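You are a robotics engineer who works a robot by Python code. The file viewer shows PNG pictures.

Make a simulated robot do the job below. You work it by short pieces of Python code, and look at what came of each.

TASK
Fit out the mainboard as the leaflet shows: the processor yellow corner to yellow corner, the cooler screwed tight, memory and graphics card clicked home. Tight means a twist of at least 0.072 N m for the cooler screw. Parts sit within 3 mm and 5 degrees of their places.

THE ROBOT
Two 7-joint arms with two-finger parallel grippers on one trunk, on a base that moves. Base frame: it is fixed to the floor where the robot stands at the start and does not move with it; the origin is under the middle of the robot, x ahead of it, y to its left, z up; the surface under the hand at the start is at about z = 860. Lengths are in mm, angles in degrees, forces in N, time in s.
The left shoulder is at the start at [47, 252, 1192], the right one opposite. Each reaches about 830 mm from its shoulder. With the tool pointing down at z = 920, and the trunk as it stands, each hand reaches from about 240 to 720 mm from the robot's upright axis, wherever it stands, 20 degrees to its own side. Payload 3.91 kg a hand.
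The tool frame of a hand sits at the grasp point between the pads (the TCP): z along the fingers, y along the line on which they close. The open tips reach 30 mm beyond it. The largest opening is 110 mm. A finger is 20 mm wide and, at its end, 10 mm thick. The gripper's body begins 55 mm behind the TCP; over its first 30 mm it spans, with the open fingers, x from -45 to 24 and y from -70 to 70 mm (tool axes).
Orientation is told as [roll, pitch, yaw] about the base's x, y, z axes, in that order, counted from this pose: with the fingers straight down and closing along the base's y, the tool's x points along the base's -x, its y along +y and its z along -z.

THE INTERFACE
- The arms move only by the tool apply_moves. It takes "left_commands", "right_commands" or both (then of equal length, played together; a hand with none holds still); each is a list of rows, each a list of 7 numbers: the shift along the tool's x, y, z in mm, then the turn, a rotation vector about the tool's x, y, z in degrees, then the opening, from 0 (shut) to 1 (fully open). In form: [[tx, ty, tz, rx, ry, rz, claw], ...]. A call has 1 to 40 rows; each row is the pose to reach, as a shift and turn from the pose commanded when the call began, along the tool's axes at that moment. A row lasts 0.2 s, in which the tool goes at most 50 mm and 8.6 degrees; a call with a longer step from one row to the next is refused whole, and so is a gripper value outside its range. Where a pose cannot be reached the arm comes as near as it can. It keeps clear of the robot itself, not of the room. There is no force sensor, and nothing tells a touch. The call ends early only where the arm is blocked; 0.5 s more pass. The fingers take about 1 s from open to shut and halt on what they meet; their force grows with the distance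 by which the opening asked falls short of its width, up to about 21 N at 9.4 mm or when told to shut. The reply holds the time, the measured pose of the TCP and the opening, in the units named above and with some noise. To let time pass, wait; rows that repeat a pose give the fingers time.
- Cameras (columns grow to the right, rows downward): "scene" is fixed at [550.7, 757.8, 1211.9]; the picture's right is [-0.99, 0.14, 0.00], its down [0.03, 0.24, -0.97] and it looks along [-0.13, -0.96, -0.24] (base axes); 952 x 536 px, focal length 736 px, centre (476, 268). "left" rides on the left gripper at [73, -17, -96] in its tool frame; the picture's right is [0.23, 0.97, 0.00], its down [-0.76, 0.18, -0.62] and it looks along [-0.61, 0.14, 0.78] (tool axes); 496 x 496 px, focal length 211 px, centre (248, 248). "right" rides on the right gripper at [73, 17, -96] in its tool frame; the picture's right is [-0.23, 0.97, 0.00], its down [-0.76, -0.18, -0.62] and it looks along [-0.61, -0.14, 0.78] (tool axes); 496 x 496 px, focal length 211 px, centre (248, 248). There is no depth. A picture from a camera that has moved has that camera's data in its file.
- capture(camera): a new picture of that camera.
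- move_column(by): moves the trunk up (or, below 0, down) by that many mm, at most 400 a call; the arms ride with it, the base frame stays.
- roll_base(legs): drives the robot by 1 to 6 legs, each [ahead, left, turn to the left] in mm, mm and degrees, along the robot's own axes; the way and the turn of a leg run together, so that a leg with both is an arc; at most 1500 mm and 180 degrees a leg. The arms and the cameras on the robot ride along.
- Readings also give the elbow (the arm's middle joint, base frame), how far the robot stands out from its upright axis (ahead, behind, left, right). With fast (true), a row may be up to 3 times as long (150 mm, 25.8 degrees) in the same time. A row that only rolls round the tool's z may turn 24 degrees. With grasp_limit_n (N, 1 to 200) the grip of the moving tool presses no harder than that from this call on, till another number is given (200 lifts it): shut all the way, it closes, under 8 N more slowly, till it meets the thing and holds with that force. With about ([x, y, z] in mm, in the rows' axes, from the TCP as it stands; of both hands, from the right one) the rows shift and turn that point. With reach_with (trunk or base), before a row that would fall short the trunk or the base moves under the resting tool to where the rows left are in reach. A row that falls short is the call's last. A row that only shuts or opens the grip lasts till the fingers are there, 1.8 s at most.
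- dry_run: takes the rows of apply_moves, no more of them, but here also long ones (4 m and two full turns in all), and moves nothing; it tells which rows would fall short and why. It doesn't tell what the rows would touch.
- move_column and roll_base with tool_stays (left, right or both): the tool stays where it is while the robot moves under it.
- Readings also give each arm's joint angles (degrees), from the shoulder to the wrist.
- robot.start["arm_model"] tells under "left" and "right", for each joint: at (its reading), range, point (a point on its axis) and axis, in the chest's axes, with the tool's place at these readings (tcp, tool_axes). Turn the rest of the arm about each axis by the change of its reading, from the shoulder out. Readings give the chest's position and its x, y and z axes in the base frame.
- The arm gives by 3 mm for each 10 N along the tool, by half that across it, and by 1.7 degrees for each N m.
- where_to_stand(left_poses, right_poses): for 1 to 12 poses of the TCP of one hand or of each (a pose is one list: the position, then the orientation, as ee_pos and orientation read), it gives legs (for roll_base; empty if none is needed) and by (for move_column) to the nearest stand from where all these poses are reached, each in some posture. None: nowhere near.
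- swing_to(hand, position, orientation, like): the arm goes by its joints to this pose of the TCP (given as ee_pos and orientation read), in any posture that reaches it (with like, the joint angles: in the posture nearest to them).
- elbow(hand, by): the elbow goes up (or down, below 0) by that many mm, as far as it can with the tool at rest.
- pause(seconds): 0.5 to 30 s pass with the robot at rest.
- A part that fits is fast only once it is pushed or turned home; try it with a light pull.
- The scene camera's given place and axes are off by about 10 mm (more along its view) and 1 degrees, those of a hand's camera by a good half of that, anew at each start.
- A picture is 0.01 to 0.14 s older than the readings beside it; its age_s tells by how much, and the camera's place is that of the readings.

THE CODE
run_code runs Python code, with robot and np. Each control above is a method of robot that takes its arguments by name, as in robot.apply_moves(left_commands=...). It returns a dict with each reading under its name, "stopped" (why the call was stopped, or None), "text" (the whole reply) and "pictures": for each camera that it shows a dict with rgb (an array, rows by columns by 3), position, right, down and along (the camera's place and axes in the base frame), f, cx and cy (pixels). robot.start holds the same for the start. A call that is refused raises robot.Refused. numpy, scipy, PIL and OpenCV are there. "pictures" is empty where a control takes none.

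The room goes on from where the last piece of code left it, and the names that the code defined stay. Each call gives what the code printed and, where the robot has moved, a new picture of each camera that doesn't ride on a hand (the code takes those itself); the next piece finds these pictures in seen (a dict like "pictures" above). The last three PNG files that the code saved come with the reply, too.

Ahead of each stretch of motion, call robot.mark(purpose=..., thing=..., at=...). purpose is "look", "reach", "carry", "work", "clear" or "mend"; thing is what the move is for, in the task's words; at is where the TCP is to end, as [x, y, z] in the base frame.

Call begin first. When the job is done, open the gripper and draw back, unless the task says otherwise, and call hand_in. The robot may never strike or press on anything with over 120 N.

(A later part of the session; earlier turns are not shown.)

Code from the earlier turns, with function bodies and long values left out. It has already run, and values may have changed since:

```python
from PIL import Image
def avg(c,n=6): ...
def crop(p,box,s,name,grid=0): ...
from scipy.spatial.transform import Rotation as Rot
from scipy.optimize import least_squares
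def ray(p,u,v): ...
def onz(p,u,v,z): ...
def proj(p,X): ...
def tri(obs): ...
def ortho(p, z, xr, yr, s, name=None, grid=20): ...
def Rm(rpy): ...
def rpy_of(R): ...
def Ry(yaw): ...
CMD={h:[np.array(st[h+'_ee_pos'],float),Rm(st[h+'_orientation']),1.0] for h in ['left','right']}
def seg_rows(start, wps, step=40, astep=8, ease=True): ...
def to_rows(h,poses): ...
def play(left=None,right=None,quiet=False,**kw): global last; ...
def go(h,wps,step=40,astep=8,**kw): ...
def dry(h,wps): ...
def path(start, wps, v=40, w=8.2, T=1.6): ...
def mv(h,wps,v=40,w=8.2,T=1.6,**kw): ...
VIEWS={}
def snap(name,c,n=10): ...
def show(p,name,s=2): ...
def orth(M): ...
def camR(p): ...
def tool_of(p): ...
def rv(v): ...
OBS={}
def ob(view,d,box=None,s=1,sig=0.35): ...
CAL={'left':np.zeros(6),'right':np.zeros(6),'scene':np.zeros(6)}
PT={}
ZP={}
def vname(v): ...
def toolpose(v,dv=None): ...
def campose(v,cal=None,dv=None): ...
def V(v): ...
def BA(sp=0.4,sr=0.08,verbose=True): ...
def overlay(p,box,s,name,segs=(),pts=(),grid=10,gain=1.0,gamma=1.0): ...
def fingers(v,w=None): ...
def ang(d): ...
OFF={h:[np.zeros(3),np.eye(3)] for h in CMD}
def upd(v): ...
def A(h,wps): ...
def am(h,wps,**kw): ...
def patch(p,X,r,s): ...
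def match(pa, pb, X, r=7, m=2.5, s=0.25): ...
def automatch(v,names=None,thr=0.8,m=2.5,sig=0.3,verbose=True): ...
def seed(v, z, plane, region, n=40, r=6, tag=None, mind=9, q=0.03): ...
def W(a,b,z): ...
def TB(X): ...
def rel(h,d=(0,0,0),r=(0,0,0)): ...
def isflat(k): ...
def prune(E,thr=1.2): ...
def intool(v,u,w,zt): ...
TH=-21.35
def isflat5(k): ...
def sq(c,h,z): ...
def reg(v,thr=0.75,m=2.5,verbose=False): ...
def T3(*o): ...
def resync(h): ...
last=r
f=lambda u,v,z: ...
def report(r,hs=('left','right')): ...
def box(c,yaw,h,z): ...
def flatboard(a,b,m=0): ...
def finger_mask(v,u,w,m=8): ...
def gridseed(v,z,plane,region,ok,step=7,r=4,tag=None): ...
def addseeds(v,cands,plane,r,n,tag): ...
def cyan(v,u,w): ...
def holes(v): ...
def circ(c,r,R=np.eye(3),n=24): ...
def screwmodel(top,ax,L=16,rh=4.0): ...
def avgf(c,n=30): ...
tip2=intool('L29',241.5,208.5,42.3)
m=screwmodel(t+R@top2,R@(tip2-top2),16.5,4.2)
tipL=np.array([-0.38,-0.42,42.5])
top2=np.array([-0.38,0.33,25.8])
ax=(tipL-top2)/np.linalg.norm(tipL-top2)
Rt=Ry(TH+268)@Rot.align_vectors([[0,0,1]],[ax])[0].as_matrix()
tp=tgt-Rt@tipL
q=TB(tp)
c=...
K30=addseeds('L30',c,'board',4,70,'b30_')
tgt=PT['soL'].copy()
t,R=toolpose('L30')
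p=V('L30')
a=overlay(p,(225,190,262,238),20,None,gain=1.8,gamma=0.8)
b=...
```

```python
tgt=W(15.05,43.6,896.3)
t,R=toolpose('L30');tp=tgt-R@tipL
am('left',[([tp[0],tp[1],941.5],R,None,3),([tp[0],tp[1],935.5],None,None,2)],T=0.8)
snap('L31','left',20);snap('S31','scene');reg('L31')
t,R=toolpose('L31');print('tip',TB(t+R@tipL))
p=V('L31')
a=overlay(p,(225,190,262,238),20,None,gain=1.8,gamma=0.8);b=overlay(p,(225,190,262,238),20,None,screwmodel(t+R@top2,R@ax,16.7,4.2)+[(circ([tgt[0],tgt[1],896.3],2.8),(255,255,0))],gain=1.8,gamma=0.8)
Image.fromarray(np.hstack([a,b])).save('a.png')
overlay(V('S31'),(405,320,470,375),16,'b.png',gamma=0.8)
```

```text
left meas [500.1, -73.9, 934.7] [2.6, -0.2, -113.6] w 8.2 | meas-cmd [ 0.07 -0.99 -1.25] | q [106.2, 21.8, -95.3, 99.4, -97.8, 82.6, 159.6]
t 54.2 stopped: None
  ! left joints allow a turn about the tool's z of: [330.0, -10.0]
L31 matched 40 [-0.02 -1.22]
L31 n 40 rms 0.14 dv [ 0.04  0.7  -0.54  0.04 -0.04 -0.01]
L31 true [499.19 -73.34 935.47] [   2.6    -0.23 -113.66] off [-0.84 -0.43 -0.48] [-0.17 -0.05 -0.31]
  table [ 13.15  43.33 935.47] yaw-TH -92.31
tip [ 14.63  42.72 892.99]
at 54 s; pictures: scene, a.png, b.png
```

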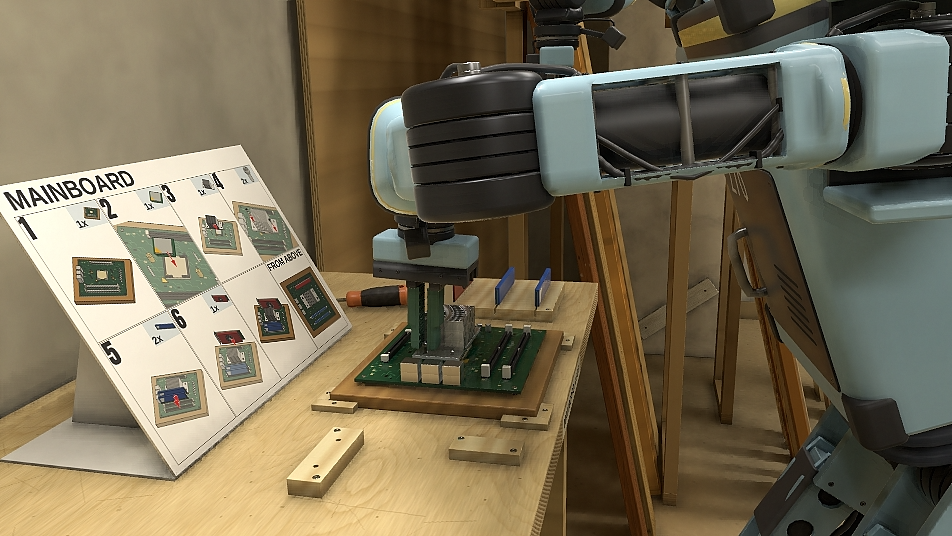

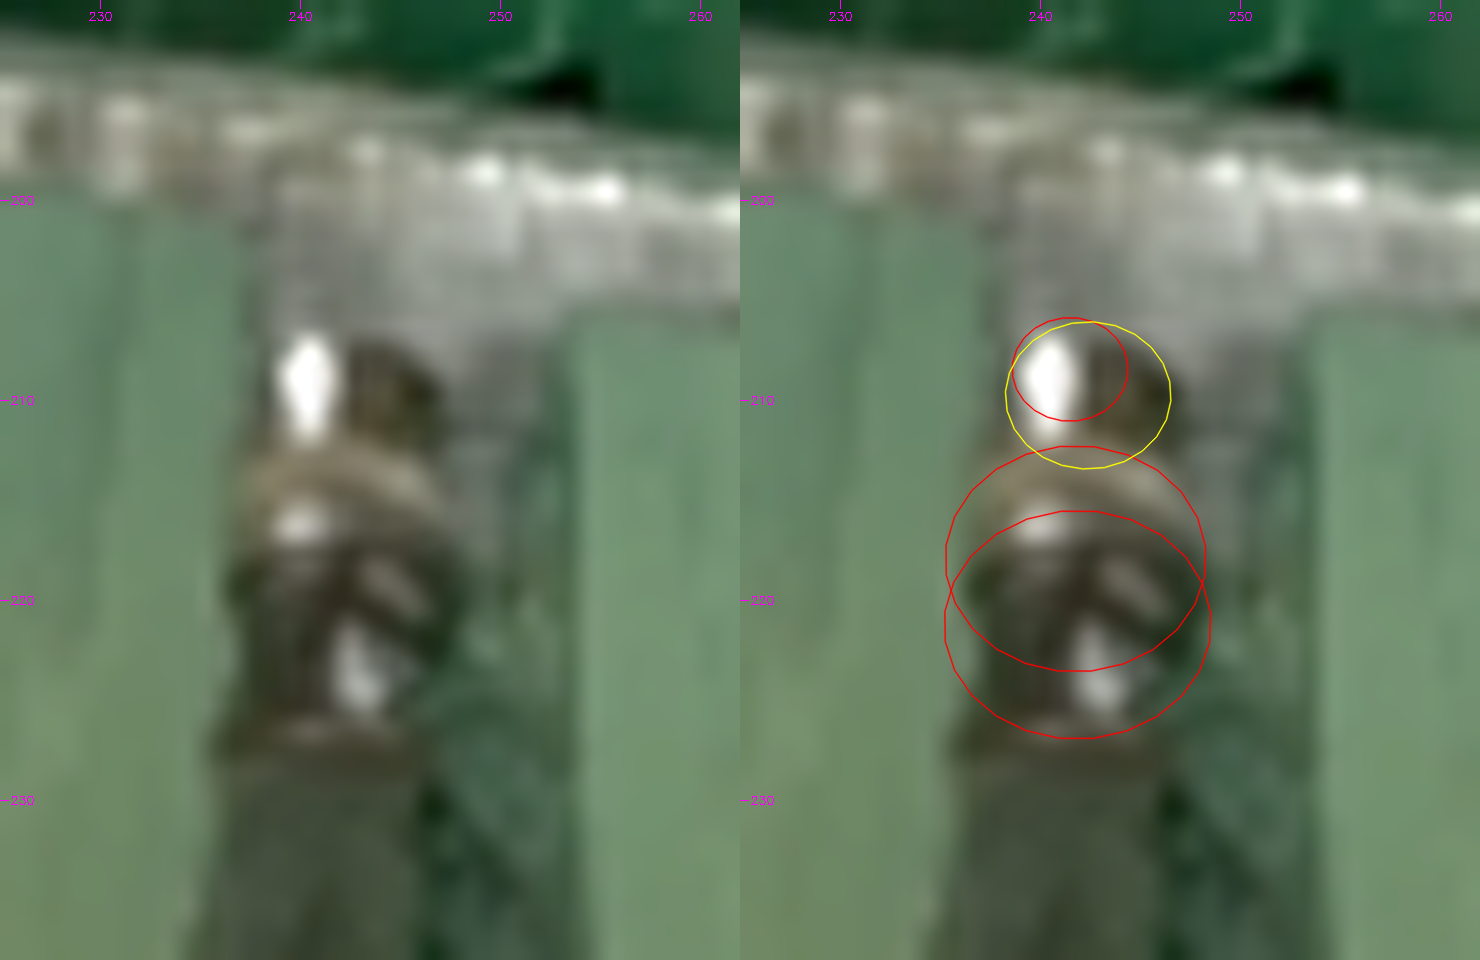

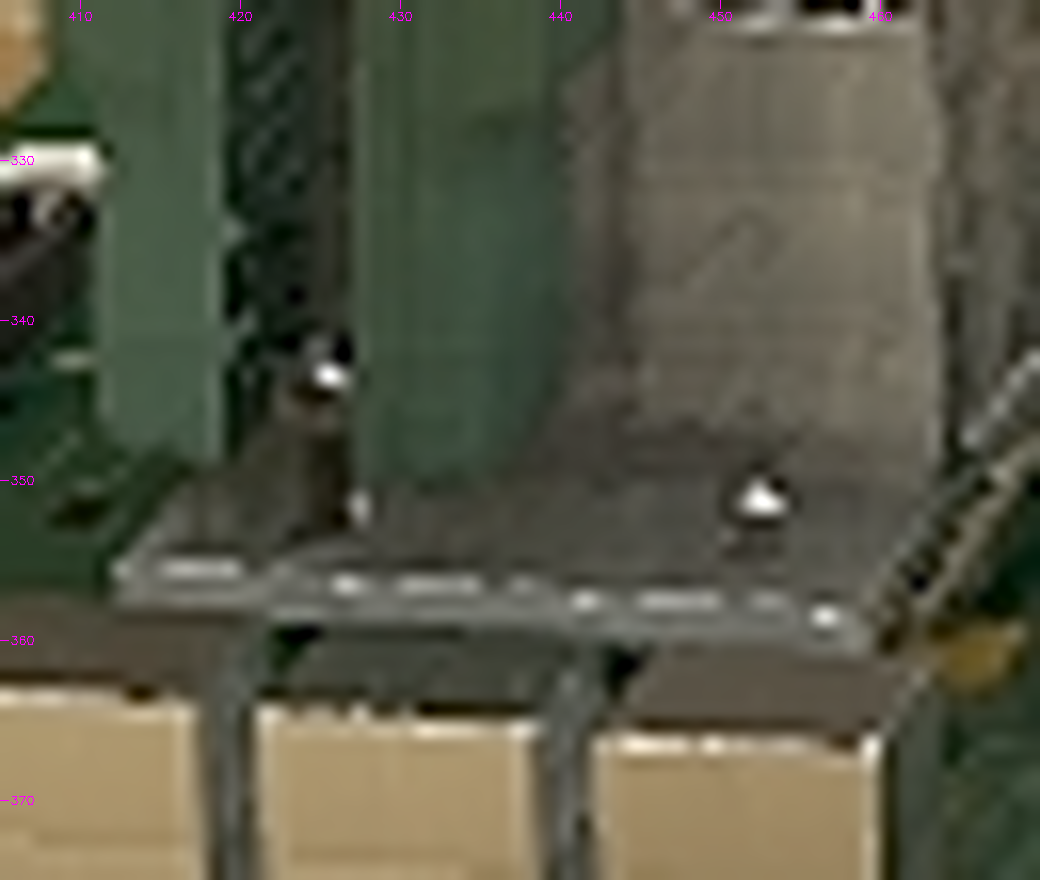

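```python
t,R=toolpose('L31');tp=W(14.85,43.35,0)-R@tipL
am('left',[([tp[0],tp[1],934.5],R,None,1.2),([tp[0],tp[1],930.0],None,None,1.8)],T=0.6)
snap('L32','left',20);reg('L32')
t,R=toolpose('L32');print('tip',TB(t+R@tipL))
if (t+R@tipL)[2]<889.5:
    robot.mark(purpose='clear',thing='cooler screw',at=W(13,50,990).tolist())
    play(left=[(CMD['left'][0],CMD['left'][1],16/110)])
    snap('L33','left',20);snap('S33','scene');reg('L33')
    ims=[]
    for v in ['L31','L32','L33']:
        t,R=toolpose(v);ims.append(overlay(V(v),(228,196,256,234),18,None,screwmodel(t+R@top2,R@ax,16.5,4.2)[:1],gain=2,gamma=0.8))
    Image.fromarray(np.hstack(ims)).save('a.png')
    overlay(V('S33'),(405,320,470,375),16,'b.png',gamma=0.8)
```

```text
left meas [500.5, -73.6, 931.0] [2.6, -0.2, -113.6] w 8.3 | meas-cmd [ 0.04 -1.2   0.52] | q [105.7, 21.9, -95.7, 99.2, -98.4, 82.2, 159.5]
t 55.4 stopped: None
  ! left joints allow a turn about the tool's z of: [330.0, -10.0]
L32 matched 39 [-1.02  0.76]
L32 n 39 rms 0.09 dv [ 0.83 -0.7  -0.4  -0.02 -0.04 -0.01]
L32 true [499.53 -72.61 930.19] [   2.66   -0.26 -113.76] off [-0.93 -0.2  -0.29] [-0.23 -0.1  -0.41]
  table [ 13.2   44.14 930.19] yaw-TH -92.41
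tip [ 14.73  43.5  887.72]
left meas [500.5, -73.6, 930.9] [2.6, -0.2, -113.1] w 16.6 | meas-cmd [ 0.04 -1.2   0.42] | q [105.6, 21.9, -95.6, 99.2, -98.4, 82.2, 160.0]
t 56.0 stopped: None
  ! left joints allow a turn about the tool's z of: [330.0, -10.0]
L33 matched 45 [-0.55  0.51]
L33 n 44 rms 0.16 dv [ 0.44 -0.37  0.02 -0.03 -0.01 -0.02]
L33 true [499.34 -72.6  930.06] [   2.7    -0.13 -113.23] off [-1.12 -0.2  -0.42] [-0.13 -0.19  0.12]
  table [ 13.03  44.07 930.06] yaw-TH -91.88
at 56 s; pictures: scene, a.png, b.png
```

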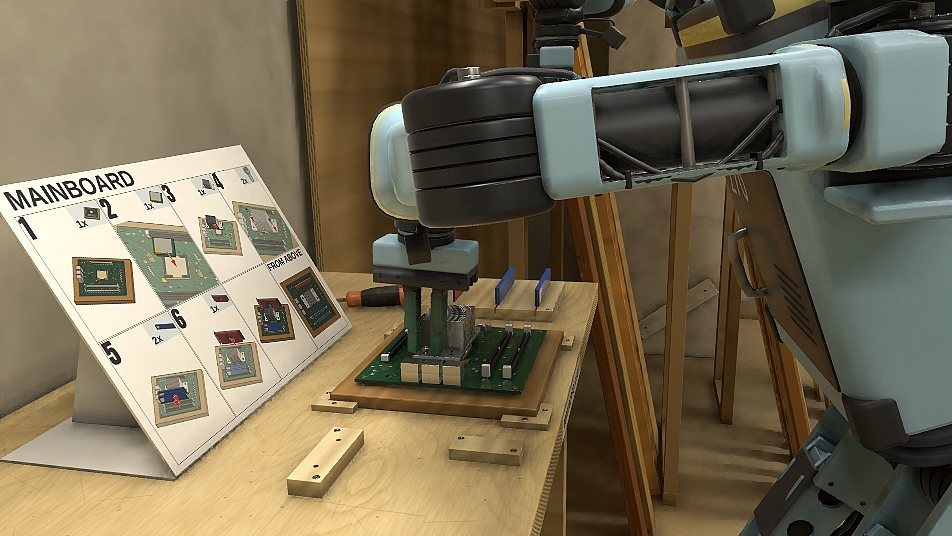

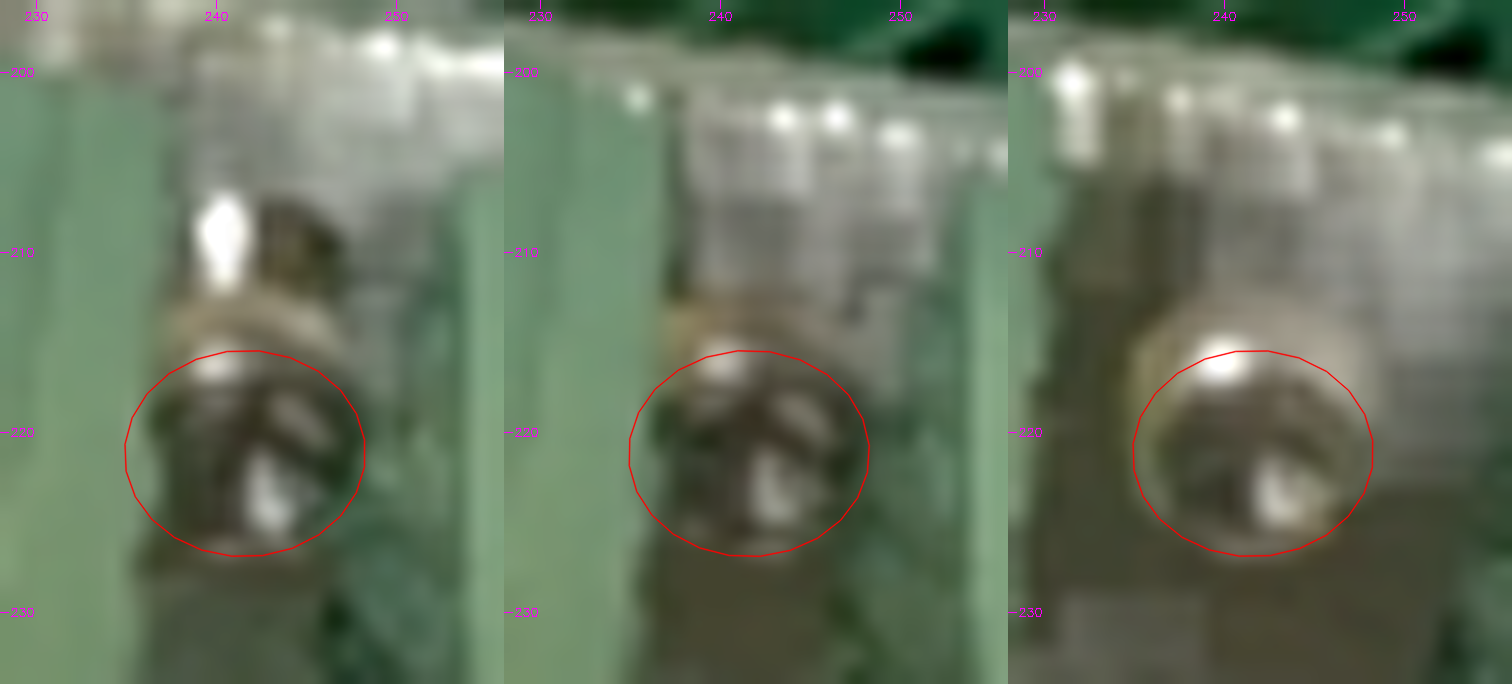

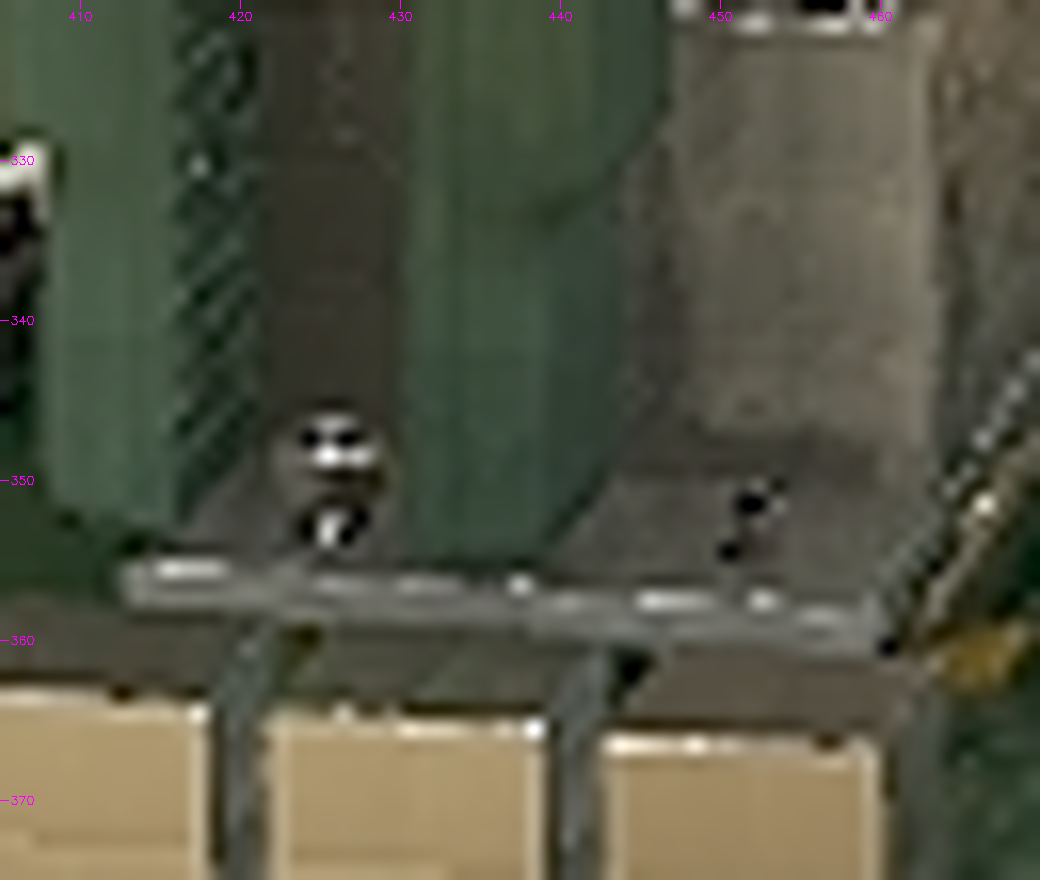

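```python
overlay(V('R1'),(340,70,496,240),8,'a.png',pts=[PT[k] for k in ['pinR','soR','soL','bs_NR','bs_FR','bs_FL','lat1R','lat2R','key1','key2','keyG','latG','latGL','cap1','cap6','blk3','blk4'] if k in PT],gamma=0.8)
overlay(V('R0'),(195,225,250,300),14,'b.png')
overlay(V('S0'),(325,275,420,320),14,'c.png')
```

```text
at 56 s; pictures: a.png, b.png, c.png
```

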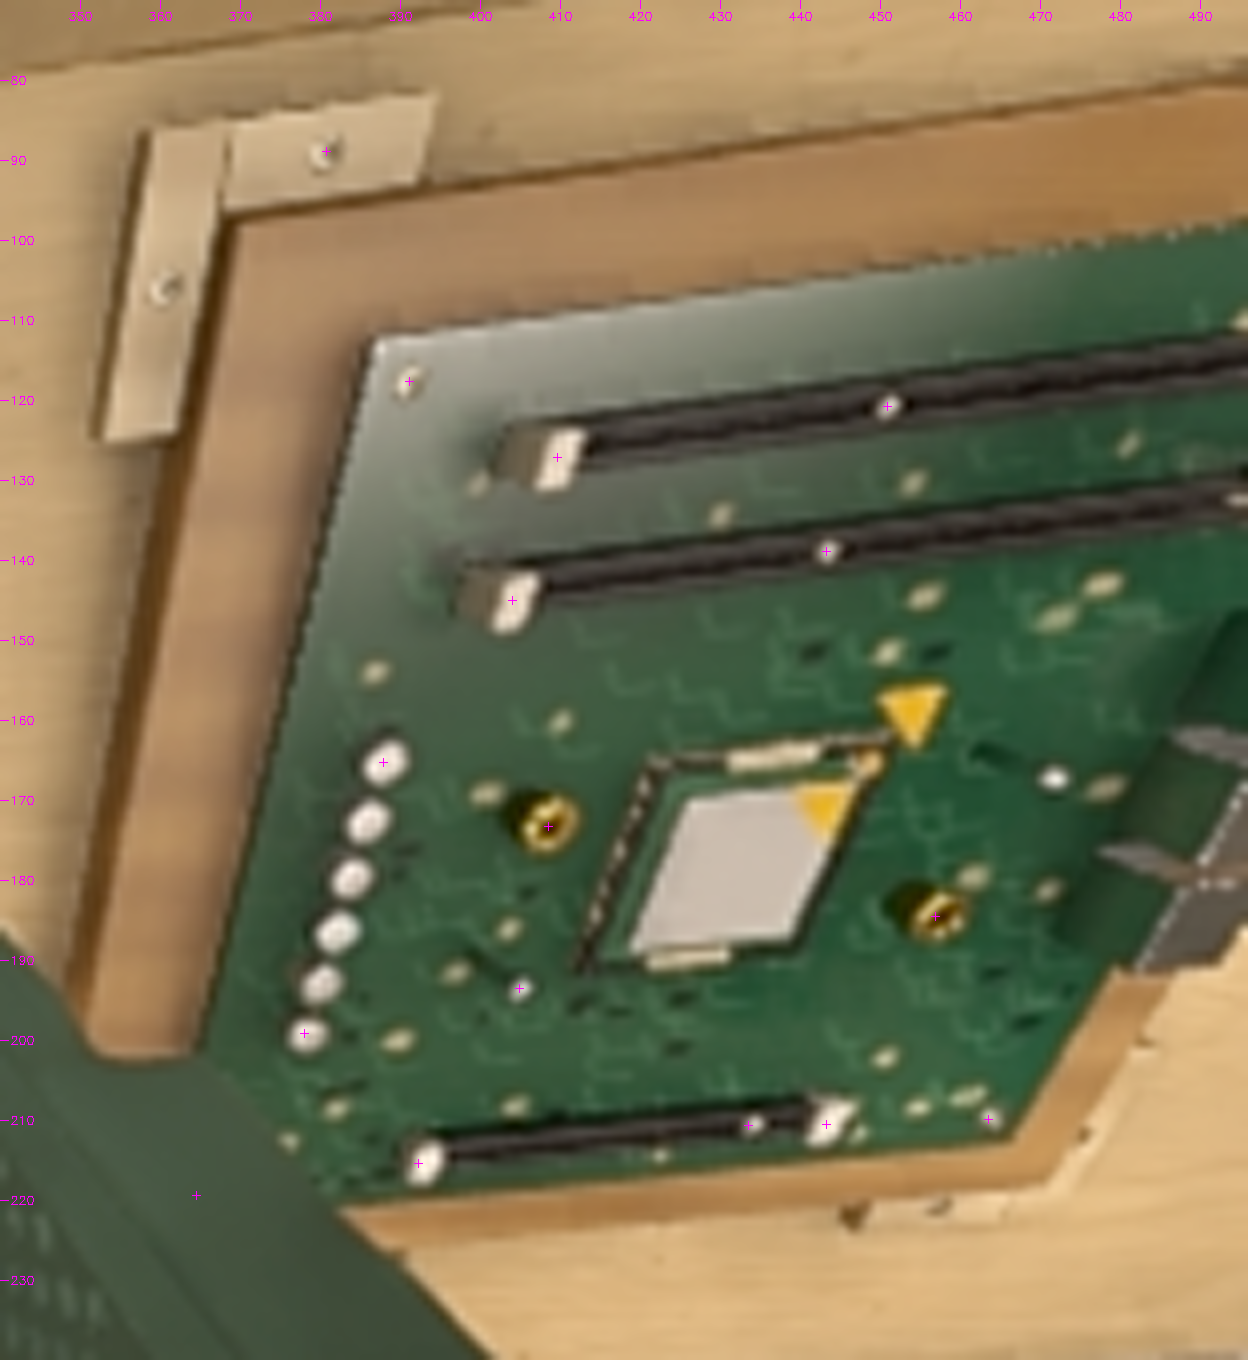

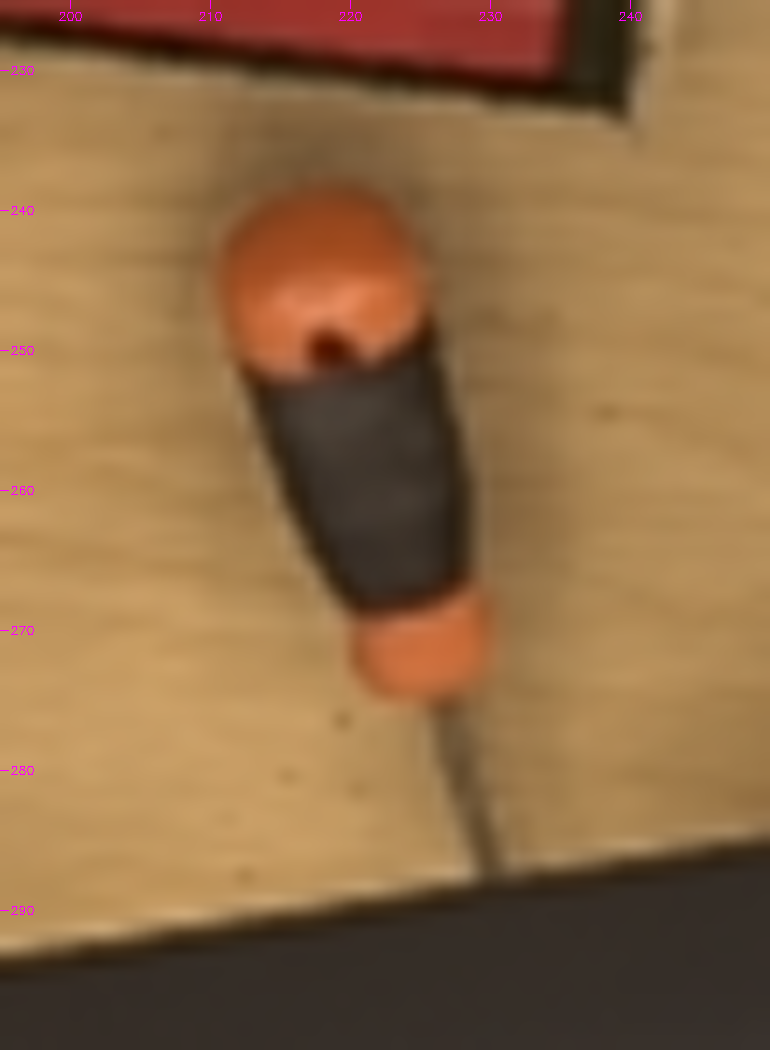

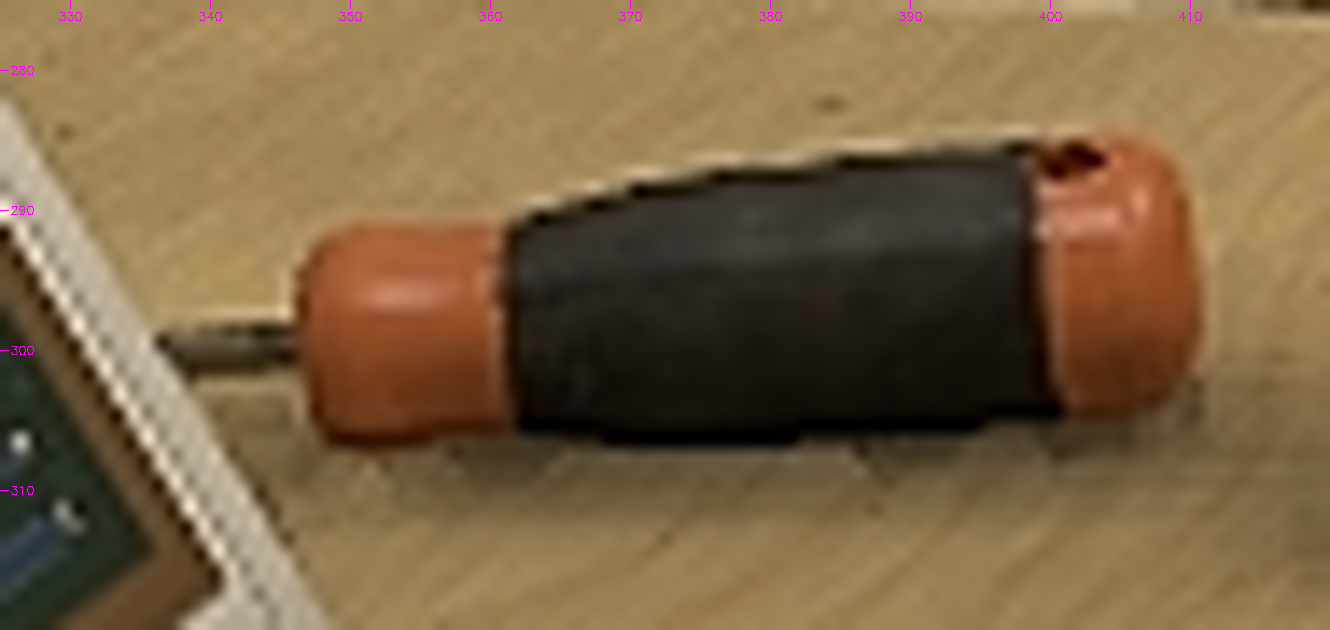

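```python
ob('R1',dict(bs_NR=(410,382),lat1R=(561,459),lat2R=(516,602),key1=(889,406),key2=(828,551),cap1=(385,762),cap6=(307,1034),soR=(549,824),soL=(940,915),pinR=(520,989),pinL=(1054,778),latG=(424,1163),keyG=(754,1124),bs_FL=(991,1118),blk3=(326,153),blk4=(166,289)),(340,70),8,0.4)
OBS['rackscrew']['R1']=(310.5,130.7,0.5)
automatch('R0',None,0.75,m=1.5)
reg('R1');print(CAL)
S=V('S0');p=V('R0')
def plane_hit(p,l0,l1,q,u,v):
    o,d0=ray(p,*l0);_,d1=ray(p,*l1);n=np.cross(d0,d1);o2,d=ray(q,u,v);return o2+d*((o-o2)@n)/(d@n)
l0=(195+322/14,225+290/14);l1=(195+490/14,225+870/14)
rear=plane_hit(p,l0,l1,S,410.7,294.4);front=plane_hit(p,l0,l1,S,346.1,299.4);sh=plane_hit(p,l0,l1,S,337.1,300.0)
print(rear,front,sh,np.linalg.norm(rear-front),ang(front-rear),np.degrees(np.arcsin((front-rear)[2]/np.linalg.norm(front-rear))))
D=(rear-S['position'])@S['along'];print('mm/px',D/S['f'],'dias',np.array([285,280,215,225,48])/14*D/S['f'])
# arm model
AM=robot.start['arm_model']
def fk(h,q,chest=None):
    m=AM[h];T=np.eye(4);els=[]
    for i in range(7):
        a=np.array(m['axis'][i]);a/=np.linalg.norm(a);pt=np.array(m['point'][i])
        els.append((T@np.r_[pt,1])[:3])
        Rj=Rot.from_rotvec(a*np.radians(q[i]-m['at'][i])).as_matrix();M=np.eye(4);M[:3,:3]=Rj;M[:3,3]=pt-Rj@pt;T=T@M
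    cp,cR=chest or (np.array(last['chest position']),np.array(last['chest axes']).T)
    return cp+cR@(T@np.r_[m['tcp'],1])[:3],cR@T[:3,:3]@np.array(m['tool_axes']).T,np.array([cp+cR@e for e in els])
def ik(h,p,R,q0):
    lo,hi=np.array(AM[h]['range']).T
    def f(q):
        t,Rr,_=fk(h,q);return np.r_[t-p,np.degrees(Rot.from_matrix(orth(Rr)@R.T).as_rotvec())*5,(q-q0)*0.02]
    s=least_squares(f,np.clip(q0,lo+1e-3,hi-1e-3),bounds=(lo,hi));return s.x,np.abs(s.fun[:6]).max()
for h in ['left','right']: print(fk(h,last[h+'_joint angles'])[0],last[h+'_ee_pos'],fk(h,last[h+'_joint angles'])[2][[1,3,5]])
print(last['text'])
```

```text
R0 matched 24 [-0.1   0.01]
R1 matched 67 [0.24 0.5 ]
R1 n 82 rms 0.28 dv [-0.03 -0.02 -0.1   0.    0.02 -0.03]
R1 true [ 271.71 -367.   1145.82] [ -0.02  -0.07 -14.96] off [-0.69 -2.3   0.12] [-0.04 -0.06 -0.01]
  table [ -91.81 -313.   1145.82] yaw-TH 6.39
{'left': array([-5.17,  5.66,  7.87,  0.34,  0.06, -0.21]), 'right': array([-0.7 ,  7.3 , -2.94, -0.05,  0.2 , -0.01]), 'scene': array([  0.57, -21.3 ,  -3.7 ,   0.39,  -1.21,  -0.4 ])}
[ 500.81 -393.01  875.53] [ 603.02 -403.66  870.49] [ 617.21 -405.09  869.96] 102.88674022908954 -5.949210847282434 -2.810477512192721
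mm/px 1.5933764367007517 dias [32.44 31.87 24.47 25.61  5.46]
[500.72 -72.32 929.68] [500.5, -73.6, 930.9] [[ 145.9   226.66 1190.19]
 [ 478.31  237.84 1158.14]
 [ 493.14  -68.07 1119.45]]
[ 272.91 -365.35 1145.49] [272.7, -365.0, 1145.6] [[  16.02 -260.3  1190.19]
 [  21.93 -541.75 1370.11]
 [ 272.7  -365.24 1335.44]]
t: 56.0
left_ee_pos: [500.5, -73.6, 930.9]
left_orientation: [2.6, -0.2, -113.1]
left_gripper_width: 16.6
left_joint angles: [105.6, 21.9, -95.6, 99.2, -98.4, 82.2, 160.0]
left_elbow: [479.8, 236.6, 1160.4]
right_ee_pos: [272.7, -365.0, 1145.6]
right_orientation: [0.0, -0.1, -15.0]
right_gripper_width: 110.0
right_joint angles: [4.4, 122.7, 36.3, 132.6, 123.9, -80.4, 54.8]
right_elbow: [19.9, -544.6, 1367.0]
left joints allow a turn about the tool's z of: [330.0, -10.0]
trunk travel left (down, up): [-450.0, 65.0]
robot x, y, heading: [33.6, -3.1, -15.0]
stands out: [524.0, 280.0, 409.0, 600.0]
chest position: [62.9, -12.0, 1197.3]
chest axes: [[0.9031, -0.2409, -0.3554], [0.2577, 0.9662, 0.0], [0.3434, -0.0916, 0.9347]]
at 56 s; pictures: none, as the robot has not moved
```

```python
ax_sd=(front-rear)/np.linalg.norm(front-rear)
gp=rear+ax_sd*90;print(gp)
Rg=Ry(-6)
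def Rh(phi):
    z=np.array([np.cos(np.radians(phi)),np.sin(np.radians(phi)),0]);x=np.array([0,0,1.]);return np.array([x,np.cross(z,x),z]).T
def simq(h,poses,q):
    out=[]
    for p,R,g in poses:
        q,e=ik(h,p,R,np.array(q,float));out.append(np.r_[q,e])
    return np.array(out)
g=np.array([gp[0],gp[1],892.])
for phi,H in [(90,[440,-170,1070]),(120,[420,-170,1070]),(60,[470,-170,1070]),(140,[400,-200,1070])]:
    wps=[(g+[0,0,70],Rg),(g,Rg),(g+[-20,0,110],Rg),(np.array(H,float),Rh(phi))]
    print(phi,dry('right',wps))
    Q=simq('right',path(CMD['right'],[(a,b,1.0) for a,b in wps]),last['right_joint angles'])
    print(Q[[10,14,-12,-9,-6,-3,-1]].round(0))
```

```text
[ 590.21 -402.32  871.12]
90 right hand would fall short: row 1, 2, 3, 4 (row 1: joint 1, 2 at its end (1 is at the shoulder); short by 42.0 mm and 1.0 degrees; another posture of the arm reaches the last pose; with reach_with the robot looks for a place from which the rows are in reach)
[[-66. 147.  72.  70.  98. -72.  26.  28.]
 [-66. 147.  84.  69.  96. -86.  28.  10.]
 [-66. 147.  84.  67. 121. -92.  45.  14.]
 [-66. 147.  79.  68. 144. -89.  56.   4.]
 [-66. 143.  74.  79. 164. -76.  65.   2.]
 [-66. 133.  78. 102. 164. -52.  86.  63.]
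 [-66. 131.  79. 111. 164. -40.  95.  81.]]
120 right hand would fall short: row 1, 2, 3, 4 (row 1: joint 1, 2 at its end (1 is at the shoulder); short by 42.0 mm and 1.0 degrees; another posture of the arm reaches the last pose; with reach_with the robot looks for a place from which the rows are in reach)
[[-66. 147.  71.  70.  98. -71.  26.  28.]
 [-66. 147.  84.  69.  96. -87.  28.  11.]
 [-66. 147.  86.  70. 108. -95.  36.  21.]
 [-66. 147.  83.  71. 130. -99.  50.  28.]
 [-66. 147.  77.  74. 154. -95.  61.  24.]
 [-66. 146.  76.  84. 164. -86.  76.  52.]
 [-66. 143.  78.  94. 164. -76.  84.  85.]]
60 right hand would fall short: row 1, 2, 3, 4 (row 1: joint 1, 2 at its end (1 is at the shoulder); short by 42.0 mm and 1.0 degrees; another posture of the arm reaches the last pose; with reach_with the robot looks for a place from which the rows are in reach)
[[-66. 147.  71.  70.  98. -71.  26.  28.]
 [-66. 147.  84.  69.  97. -86.  29.   9.]
 [-66. 145.  81.  69. 134. -81.  53.   0.]
 [-66. 139.  77.  80. 152. -65.  64.   0.]
 [-66. 132.  75.  97. 164. -44.  73.  15.]
 [-66. 128.  76. 117. 164. -15.  93.  44.]
 [-66. 128.  76. 123. 164.  -1. 101.  48.]]
140 right hand would fall short: row 1, 2, 3, 4 (row 1: joint 1, 2 at its end (1 is at the shoulder); short by 42.0 mm and 1.0 degrees; another posture of the arm reaches the last pose; with reach_with the robot looks for a place from which the rows are in reach)
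[[ -66.  147.   71.   70.   98.  -71.   26.   28.]
 [ -66.  147.   85.   69.   96.  -88.   28.   12.]
 [ -66.  147.   86.   70.  101.  -94.   31.   18.]
 [ -66.  147.   84.   71.  121. -104.   43.   33.]
 [ -66.  147.   79.   74.  145. -106.   57.   38.]
 [ -66.  147.   73.   81.  164. -103.   68.   31.]
 [ -66.  147.   74.   86.  164.  -99.   72.   64.]]
at 56 s; pictures: scene
```

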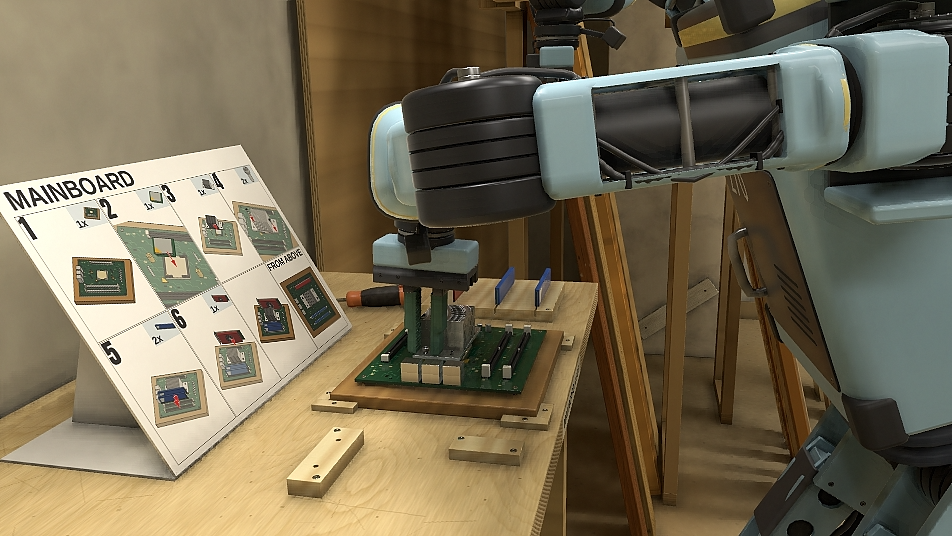

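```python
rng=np.random.default_rng(0)
def allik(h,p,R,n=40):
    lo,hi=np.array(AM[h]['range']).T;out=[]
    for i in range(n):
        q,e=ik(h,p,R,rng.uniform(lo,hi))
        if e<1:
            q,e=ik(h,p,R,q);out.append(np.r_[q,fk(h,q)[2][3]])
    out=np.array(out);return out[np.lexsort((out[:,0],np.sign(out[:,5])))] if len(out) else out
print(allik('right',g+[0,0,70],Rg).round(0))
print(allik('right',np.array([440,-170,1070.]),Rh(90),30).round(0))
```

```text
[[  81.    4.  -11.   56.   13. -115.   -2.  303. -357. 1049.]
 [  88.   18.  -43.   56.   49. -106.   14.  290. -421. 1085.]
 [  89.   19.  -46.   56.   51. -106.   14.  289. -424. 1088.]
 [  90.   20.  -49.   56.   54. -104.   15.  288. -428. 1093.]
 [ 102.   25.  -79.   56.   79.  -92.   21.  286. -453. 1148.]
 [ 110.   26.  -97.   56.   93.  -84.   21.  288. -455. 1183.]
 [ 123.  -23.  128.   56. -119.  -71.  -33.  345. -236. 1240.]
 [ 129.  -17.  147.   56. -138.  -63.  -27.  340. -265. 1270.]
 [  91.  -23.   52.   56.  122.  103.  148.  337. -234. 1100.]
 [  98.   24.  -70.   56. -108.   96. -160.  286. -448. 1131.]
 [ 109.   26.  -94.   56.  -89.   85. -159.  287. -455. 1178.]
 [ 110.   26.  -97.   56.  -86.   84. -159.  288. -455. 1183.]
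 [ 113.   25. -104.   56.  -81.   81. -159.  289. -453. 1197.]
 [ 123.  -23.  128.   56.   61.   71.  147.  345. -236. 1240.]
 [ 123.  -23.  128.   56.   61.   71.  147.  345. -236. 1240.]
 [ 128.  -18.  142.   56.   47.   65.  151.  342. -257. 1263.]
 [ 128.  -18.  143.   56.   46.   65.  151.  342. -257. 1264.]
 [ 129.  -17.  147.   56.   42.   63.  153.  340. -265. 1270.]]
[[ -49.  147.   39.  102. -138.  -60.   41.  244. -492. 1268.]
 [ -49.  147.   39.  102. -138.  -60.   41.  244. -492. 1268.]
 [ -49.  147.   39.  102. -138.  -60.   41.  244. -492. 1268.]
 [  47.    1.   -3.  102.  100.  -98.  128.  184. -310.  906.]
 [  48.  -14.   11.  102.   87. -115.  129.  205. -231.  916.]
 [  48.   10.  -12.  102.  107.  -89.  126.  174. -359.  913.]
 [  49.   14.  -15.  102.  110.  -85.  125.  172. -377.  918.]
 [  64.   37.  -46.  101.  137.  -61.  109.  168. -489. 1000.]
 [  84.   46.  -75.  101.  162.  -51.   89.  182. -530. 1083.]
 [ 113.   44. -114.  101. -164.  -51.   61.  211. -531. 1187.]
 [ 113.   44. -114.  101. -164.  -51.   61.  211. -531. 1187.]
 [ 126.   38. -133.  101. -146.  -56.   47.  232. -510. 1242.]
 [ 134.   29. -147.  101. -132.  -64.   37.  252. -477. 1285.]
 [ -66.  136.   65.  102.   18.   51. -120.  213. -530. 1192.]
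 [ -58.  140.   53.  102.   28.   54. -129.  225. -519. 1225.]
 [ -49.  147.   39.  102.   42.   60. -139.  244. -492. 1268.]
 [  47.   -7.    4.  102.  -87.  108.  -51.  195. -266.  908.]
 [  52.   21.  -22.  102.  -64.   78.  -58.  168. -412.  934.]
 [  54.   25.  -28.  102.  -59.   73.  -61.  166. -435.  948.]
 [  62.   35.  -42.  102.  -47.   63.  -69.  167. -480.  989.]
 [  65.   38.  -47.  102.  -42.   60.  -72.  169. -493. 1005.]
 [  69.   40.  -54.  102.  -36.   57.  -77.  172. -505. 1024.]
 [ 105.   46. -103.  102.    7.   50. -111.  203. -536. 1159.]
 [ 106.   46. -104.  102.    7.   50. -112.  203. -536. 1160.]]
at 56 s; pictures: none, as the robot has not moved
```

```python
tp=np.array([575,-402,1010.])
q1,e=ik('right',tp,Rg,np.array([100,27,-75,60,77,-95,21.]));print(q1,e)
q0=np.array(last['right_joint angles'])
for s in np.linspace(0,1,11):
    t,R,els=fk('right',q0+(q1-q0)*s);print(round(s,1),t.round(0),R[:,2].round(2),'elbow',els[3].round(0))
def Rh2(phi,tilt):
    z=np.array([np.cos(np.radians(phi))*np.cos(np.radians(tilt)),np.sin(np.radians(phi))*np.cos(np.radians(tilt)),-np.sin(np.radians(tilt))])
    y=np.cross(z,[0,0,1.]);y/=np.linalg.norm(y);return np.array([np.cross(y,z),y,z]).T
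for phi,tilt,H in [(90,0,[450,-190,1070]),(70,0,[470,-190,1070]),(70,30,[450,-190,1060]),(80,25,[450,-190,1060])]:
    wps=[(g,Rg),(g+[-20,0,110],Rg),(np.array(H,float),Rh2(phi,tilt))]
    Q=simq('right',path([tp,Rg,1.0],[(a,b,1.0) for a,b in wps]),q1)
    print(phi,tilt);print(Q[[-9,-5,-1]].round(0))
```

```text
[103.56  28.5  -73.49  63.18  78.32 -98.62  23.93] 0.0008429099987097288
0.0 [ 273. -365. 1145.] [ 0. -0. -1.] elbow [  22. -542. 1370.]
0.1 [ 289. -431. 1158.] [ 0.12  0.07 -0.99] elbow [ -20. -562. 1329.]
0.2 [ 295. -491. 1151.] [ 0.22  0.14 -0.97] elbow [ -44. -577. 1279.]
0.3 [ 304. -536. 1124.] [ 0.28  0.21 -0.94] elbow [ -47. -587. 1224.]
0.4 [ 323. -561. 1085.] [ 0.3   0.28 -0.91] elbow [ -30. -591. 1172.]
0.5 [ 355. -562. 1042.] [ 0.29  0.35 -0.89] elbow [   5. -589. 1129.]
0.6 [ 397. -543. 1006.] [ 0.24  0.4  -0.89] elbow [  55. -580. 1100.]
0.7 [ 446. -509.  982.] [ 0.16  0.4  -0.9 ] elbow [ 114. -563. 1089.]
0.8 [ 493. -469.  974.] [ 0.08  0.34 -0.94] elbow [ 174. -539. 1096.]
0.9 [ 537. -431.  982.] [ 0.02  0.21 -0.98] elbow [ 230. -507. 1121.]
1.0 [ 575. -402. 1010.] [-0. -0. -1.] elbow [ 276. -468. 1160.]
90 0
[[  93.   28.  -58.   63.  115. -107.   67.    0.]
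 [  79.   34.  -51.   80.  132.  -88.   92.    0.]
 [  66.   38.  -47.   98.  140.  -63.  106.    0.]]
70 0
[[ 88.  33. -54.  72. 117. -94.  76.   0.]
 [ 73.  39. -47.  91. 128. -68.  98.   0.]
 [ 61.  43. -46. 109. 130. -40. 114.   0.]]
70 30
[[ 93.  35. -60.  81. 104. -95.  84.   0.]
 [ 83.  42. -55. 100. 109. -74. 118.   0.]
 [ 77.  47. -55. 116. 100. -54. 150.   0.]]
80 25
[[  94.   32.  -61.   74.  104. -100.   74.    0.]
 [  84.   39.  -55.   92.  115.  -81.  107.    0.]
 [  76.   44.  -53.  109.  114.  -58.  133.    0.]]
at 56 s; pictures: none, as the robot has not moved
```

```python
print(onz(V('R1'),127,73,0),onz(V('R0'),103,17,0))
p=V('R1')
for uv in [(570,50),(600,300),(640,500)]:
    print(plane_hit(p,(127,75),(0,135),V('S0'),*uv))
tp=np.array([560,-402,1065.])
q1,e=ik('right',tp,Rg,np.array([105,29,-75,63,78,-99,24.]));print(q1,e)
for s in np.linspace(0,1,11):
    t,R,els=fk('right',q0+(q1-q0)*s);print(round(s,1),t.round(0),R[:,2].round(2),'elbow',els[3].round(0))
```

```text
[ -73.69 -796.82    0.  ] [ -77.67 -787.54    0.  ]
[ 107.96 -895.21 1261.94]
[   1.8  -973.41  660.5 ]
[   4.85 -646.2   297.09]
[ 108.24   30.75  -72.67   67.42   81.62 -103.86   26.38] 0.0010486431385743344
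0.0 [ 273. -365. 1145.] [ 0. -0. -1.] elbow [  22. -542. 1370.]
0.1 [ 286. -429. 1159.] [ 0.12  0.06 -0.99] elbow [ -21. -561. 1331.]
0.2 [ 290. -486. 1155.] [ 0.21  0.13 -0.97] elbow [ -45. -576. 1282.]
0.3 [ 298. -529. 1134.] [ 0.27  0.2  -0.94] elbow [ -49. -586. 1228.]
0.4 [ 316. -552. 1101.] [ 0.29  0.28 -0.91] elbow [ -32. -591. 1178.]
0.5 [ 347. -554. 1065.] [ 0.28  0.35 -0.89] elbow [   4. -590. 1137.]
0.6 [ 389. -536. 1037.] [ 0.23  0.4  -0.89] elbow [  53. -583. 1111.]
0.7 [ 437. -505. 1020.] [ 0.16  0.4  -0.9 ] elbow [ 112. -568. 1103.]
0.8 [ 483. -468. 1019.] [ 0.08  0.34 -0.94] elbow [ 171. -546. 1114.]
0.9 [ 525. -431. 1033.] [ 0.02  0.2  -0.98] elbow [ 225. -516. 1143.]
1.0 [ 560. -402. 1065.] [-0. -0. -1.] elbow [ 269. -478. 1186.]
at 56 s; pictures: none, as the robot has not moved
```

```python
OFF['left']=[np.array([-0.4,0.1,-0.3]),Rot.from_rotvec(np.radians([0.0,-0.12,0.0])).as_matrix()]
am('left',[(W(13,46,950),None,None,15),(W(12,50,975),None,None,25),(W(-10,110,1110),Ry(TH+225),52/110)],T=1.4)
snap('L34','left');snap('S34','scene')
robot.mark(purpose='reach',thing='screwdriver',at=g.tolist())
r=robot.swing_to(hand='right',position=[560,-402,1065],orientation=[0,0,-6],like=[float(x) for x in q1]);last=r
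CMD['right']=[np.array([560,-402,1065.]),Ry(-6),1.0];report(r)
snap('R2','right');show(VIEWS['R2'],'a.png')
overlay(V('S34'),(405,295,490,375),12,'b.png',gamma=0.8)
```

```text
left meas [503.4, -3.4, 1110.6] [0.0, -0.1, -156.5] w 52.2 | meas-cmd [ 1.1  -0.48  0.3 ] | q [120.5, 32.4, -83.4, 104.9, -78.9, 99.1, 112.4]
t 58.3 stopped: None
  ! left joints allow a turn about the tool's z of: [280.0, -60.0]
left meas [503.4, -3.7, 1110.7] [-0.1, -0.1, -156.4] w 52.2 | meas-cmd [ 1.1  -0.78  0.4 ] | q [120.7, 32.3, -84.1, 104.8, -78.8, 98.6, 112.4]
right meas [560.4, -401.7, 1066.1] [0.0, 0.3, -6.2] w 110.0 | meas-cmd [0.4 0.3 1.1] | q [108.5, 30.5, -74.2, 66.6, 82.5, -103.1, 26.3]
t 62.8 stopped: None
at 63 s; pictures: scene, a.png, b.png
```

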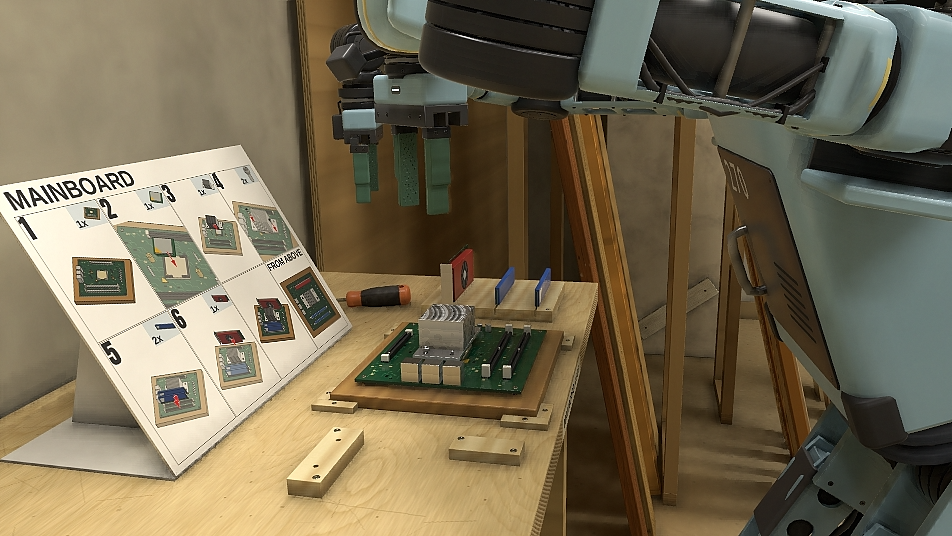

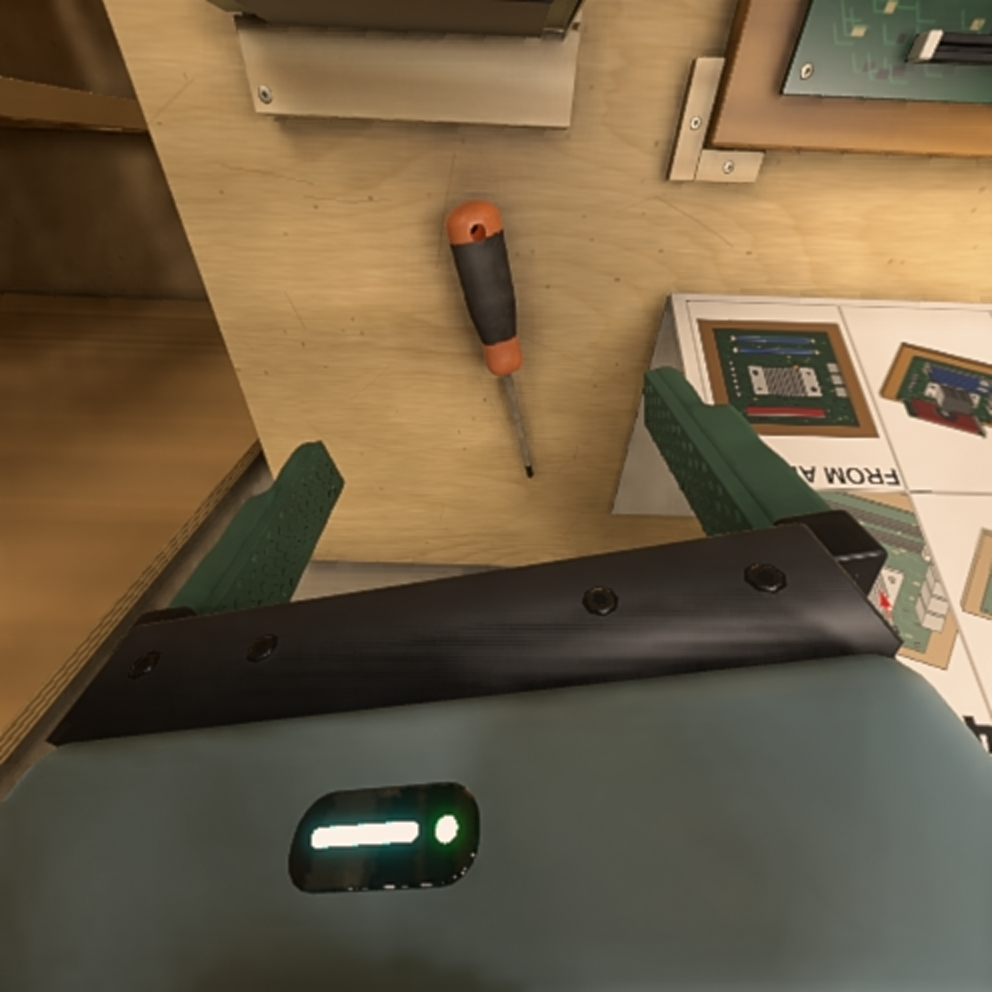

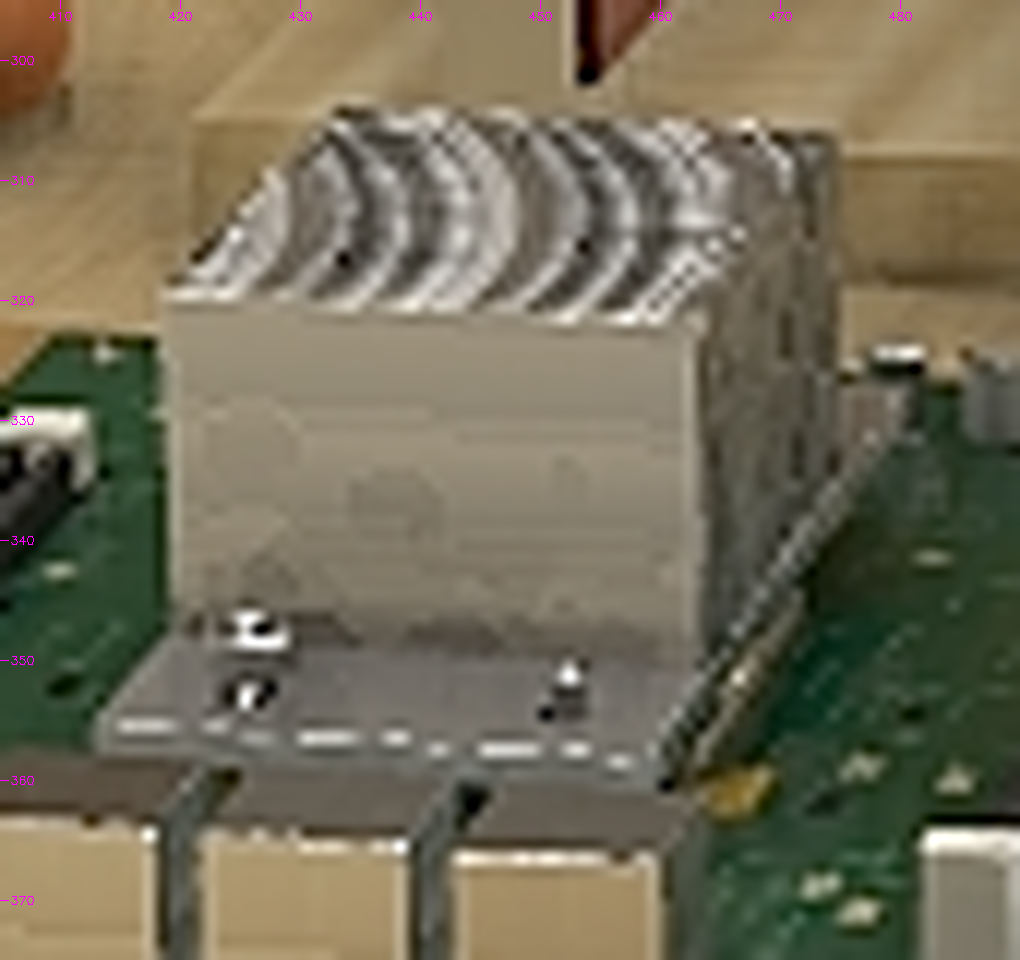

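```python
p=V('R2')
overlay(p,(205,90,290,250),8,'a.png',[[rear,rear+ax_sd*200]],pts=[front,gp])
overlay(p,(320,0,496,100),8,'b.png',pts=[PT[k] for k in ['bs_FR','latG']])
overlay(V('R0'),(130,340-165,190,300),10,'c.png',fingers('R0'),gamma=0.7)
```

```text
at 63 s; pictures: a.png, b.png, c.png
```

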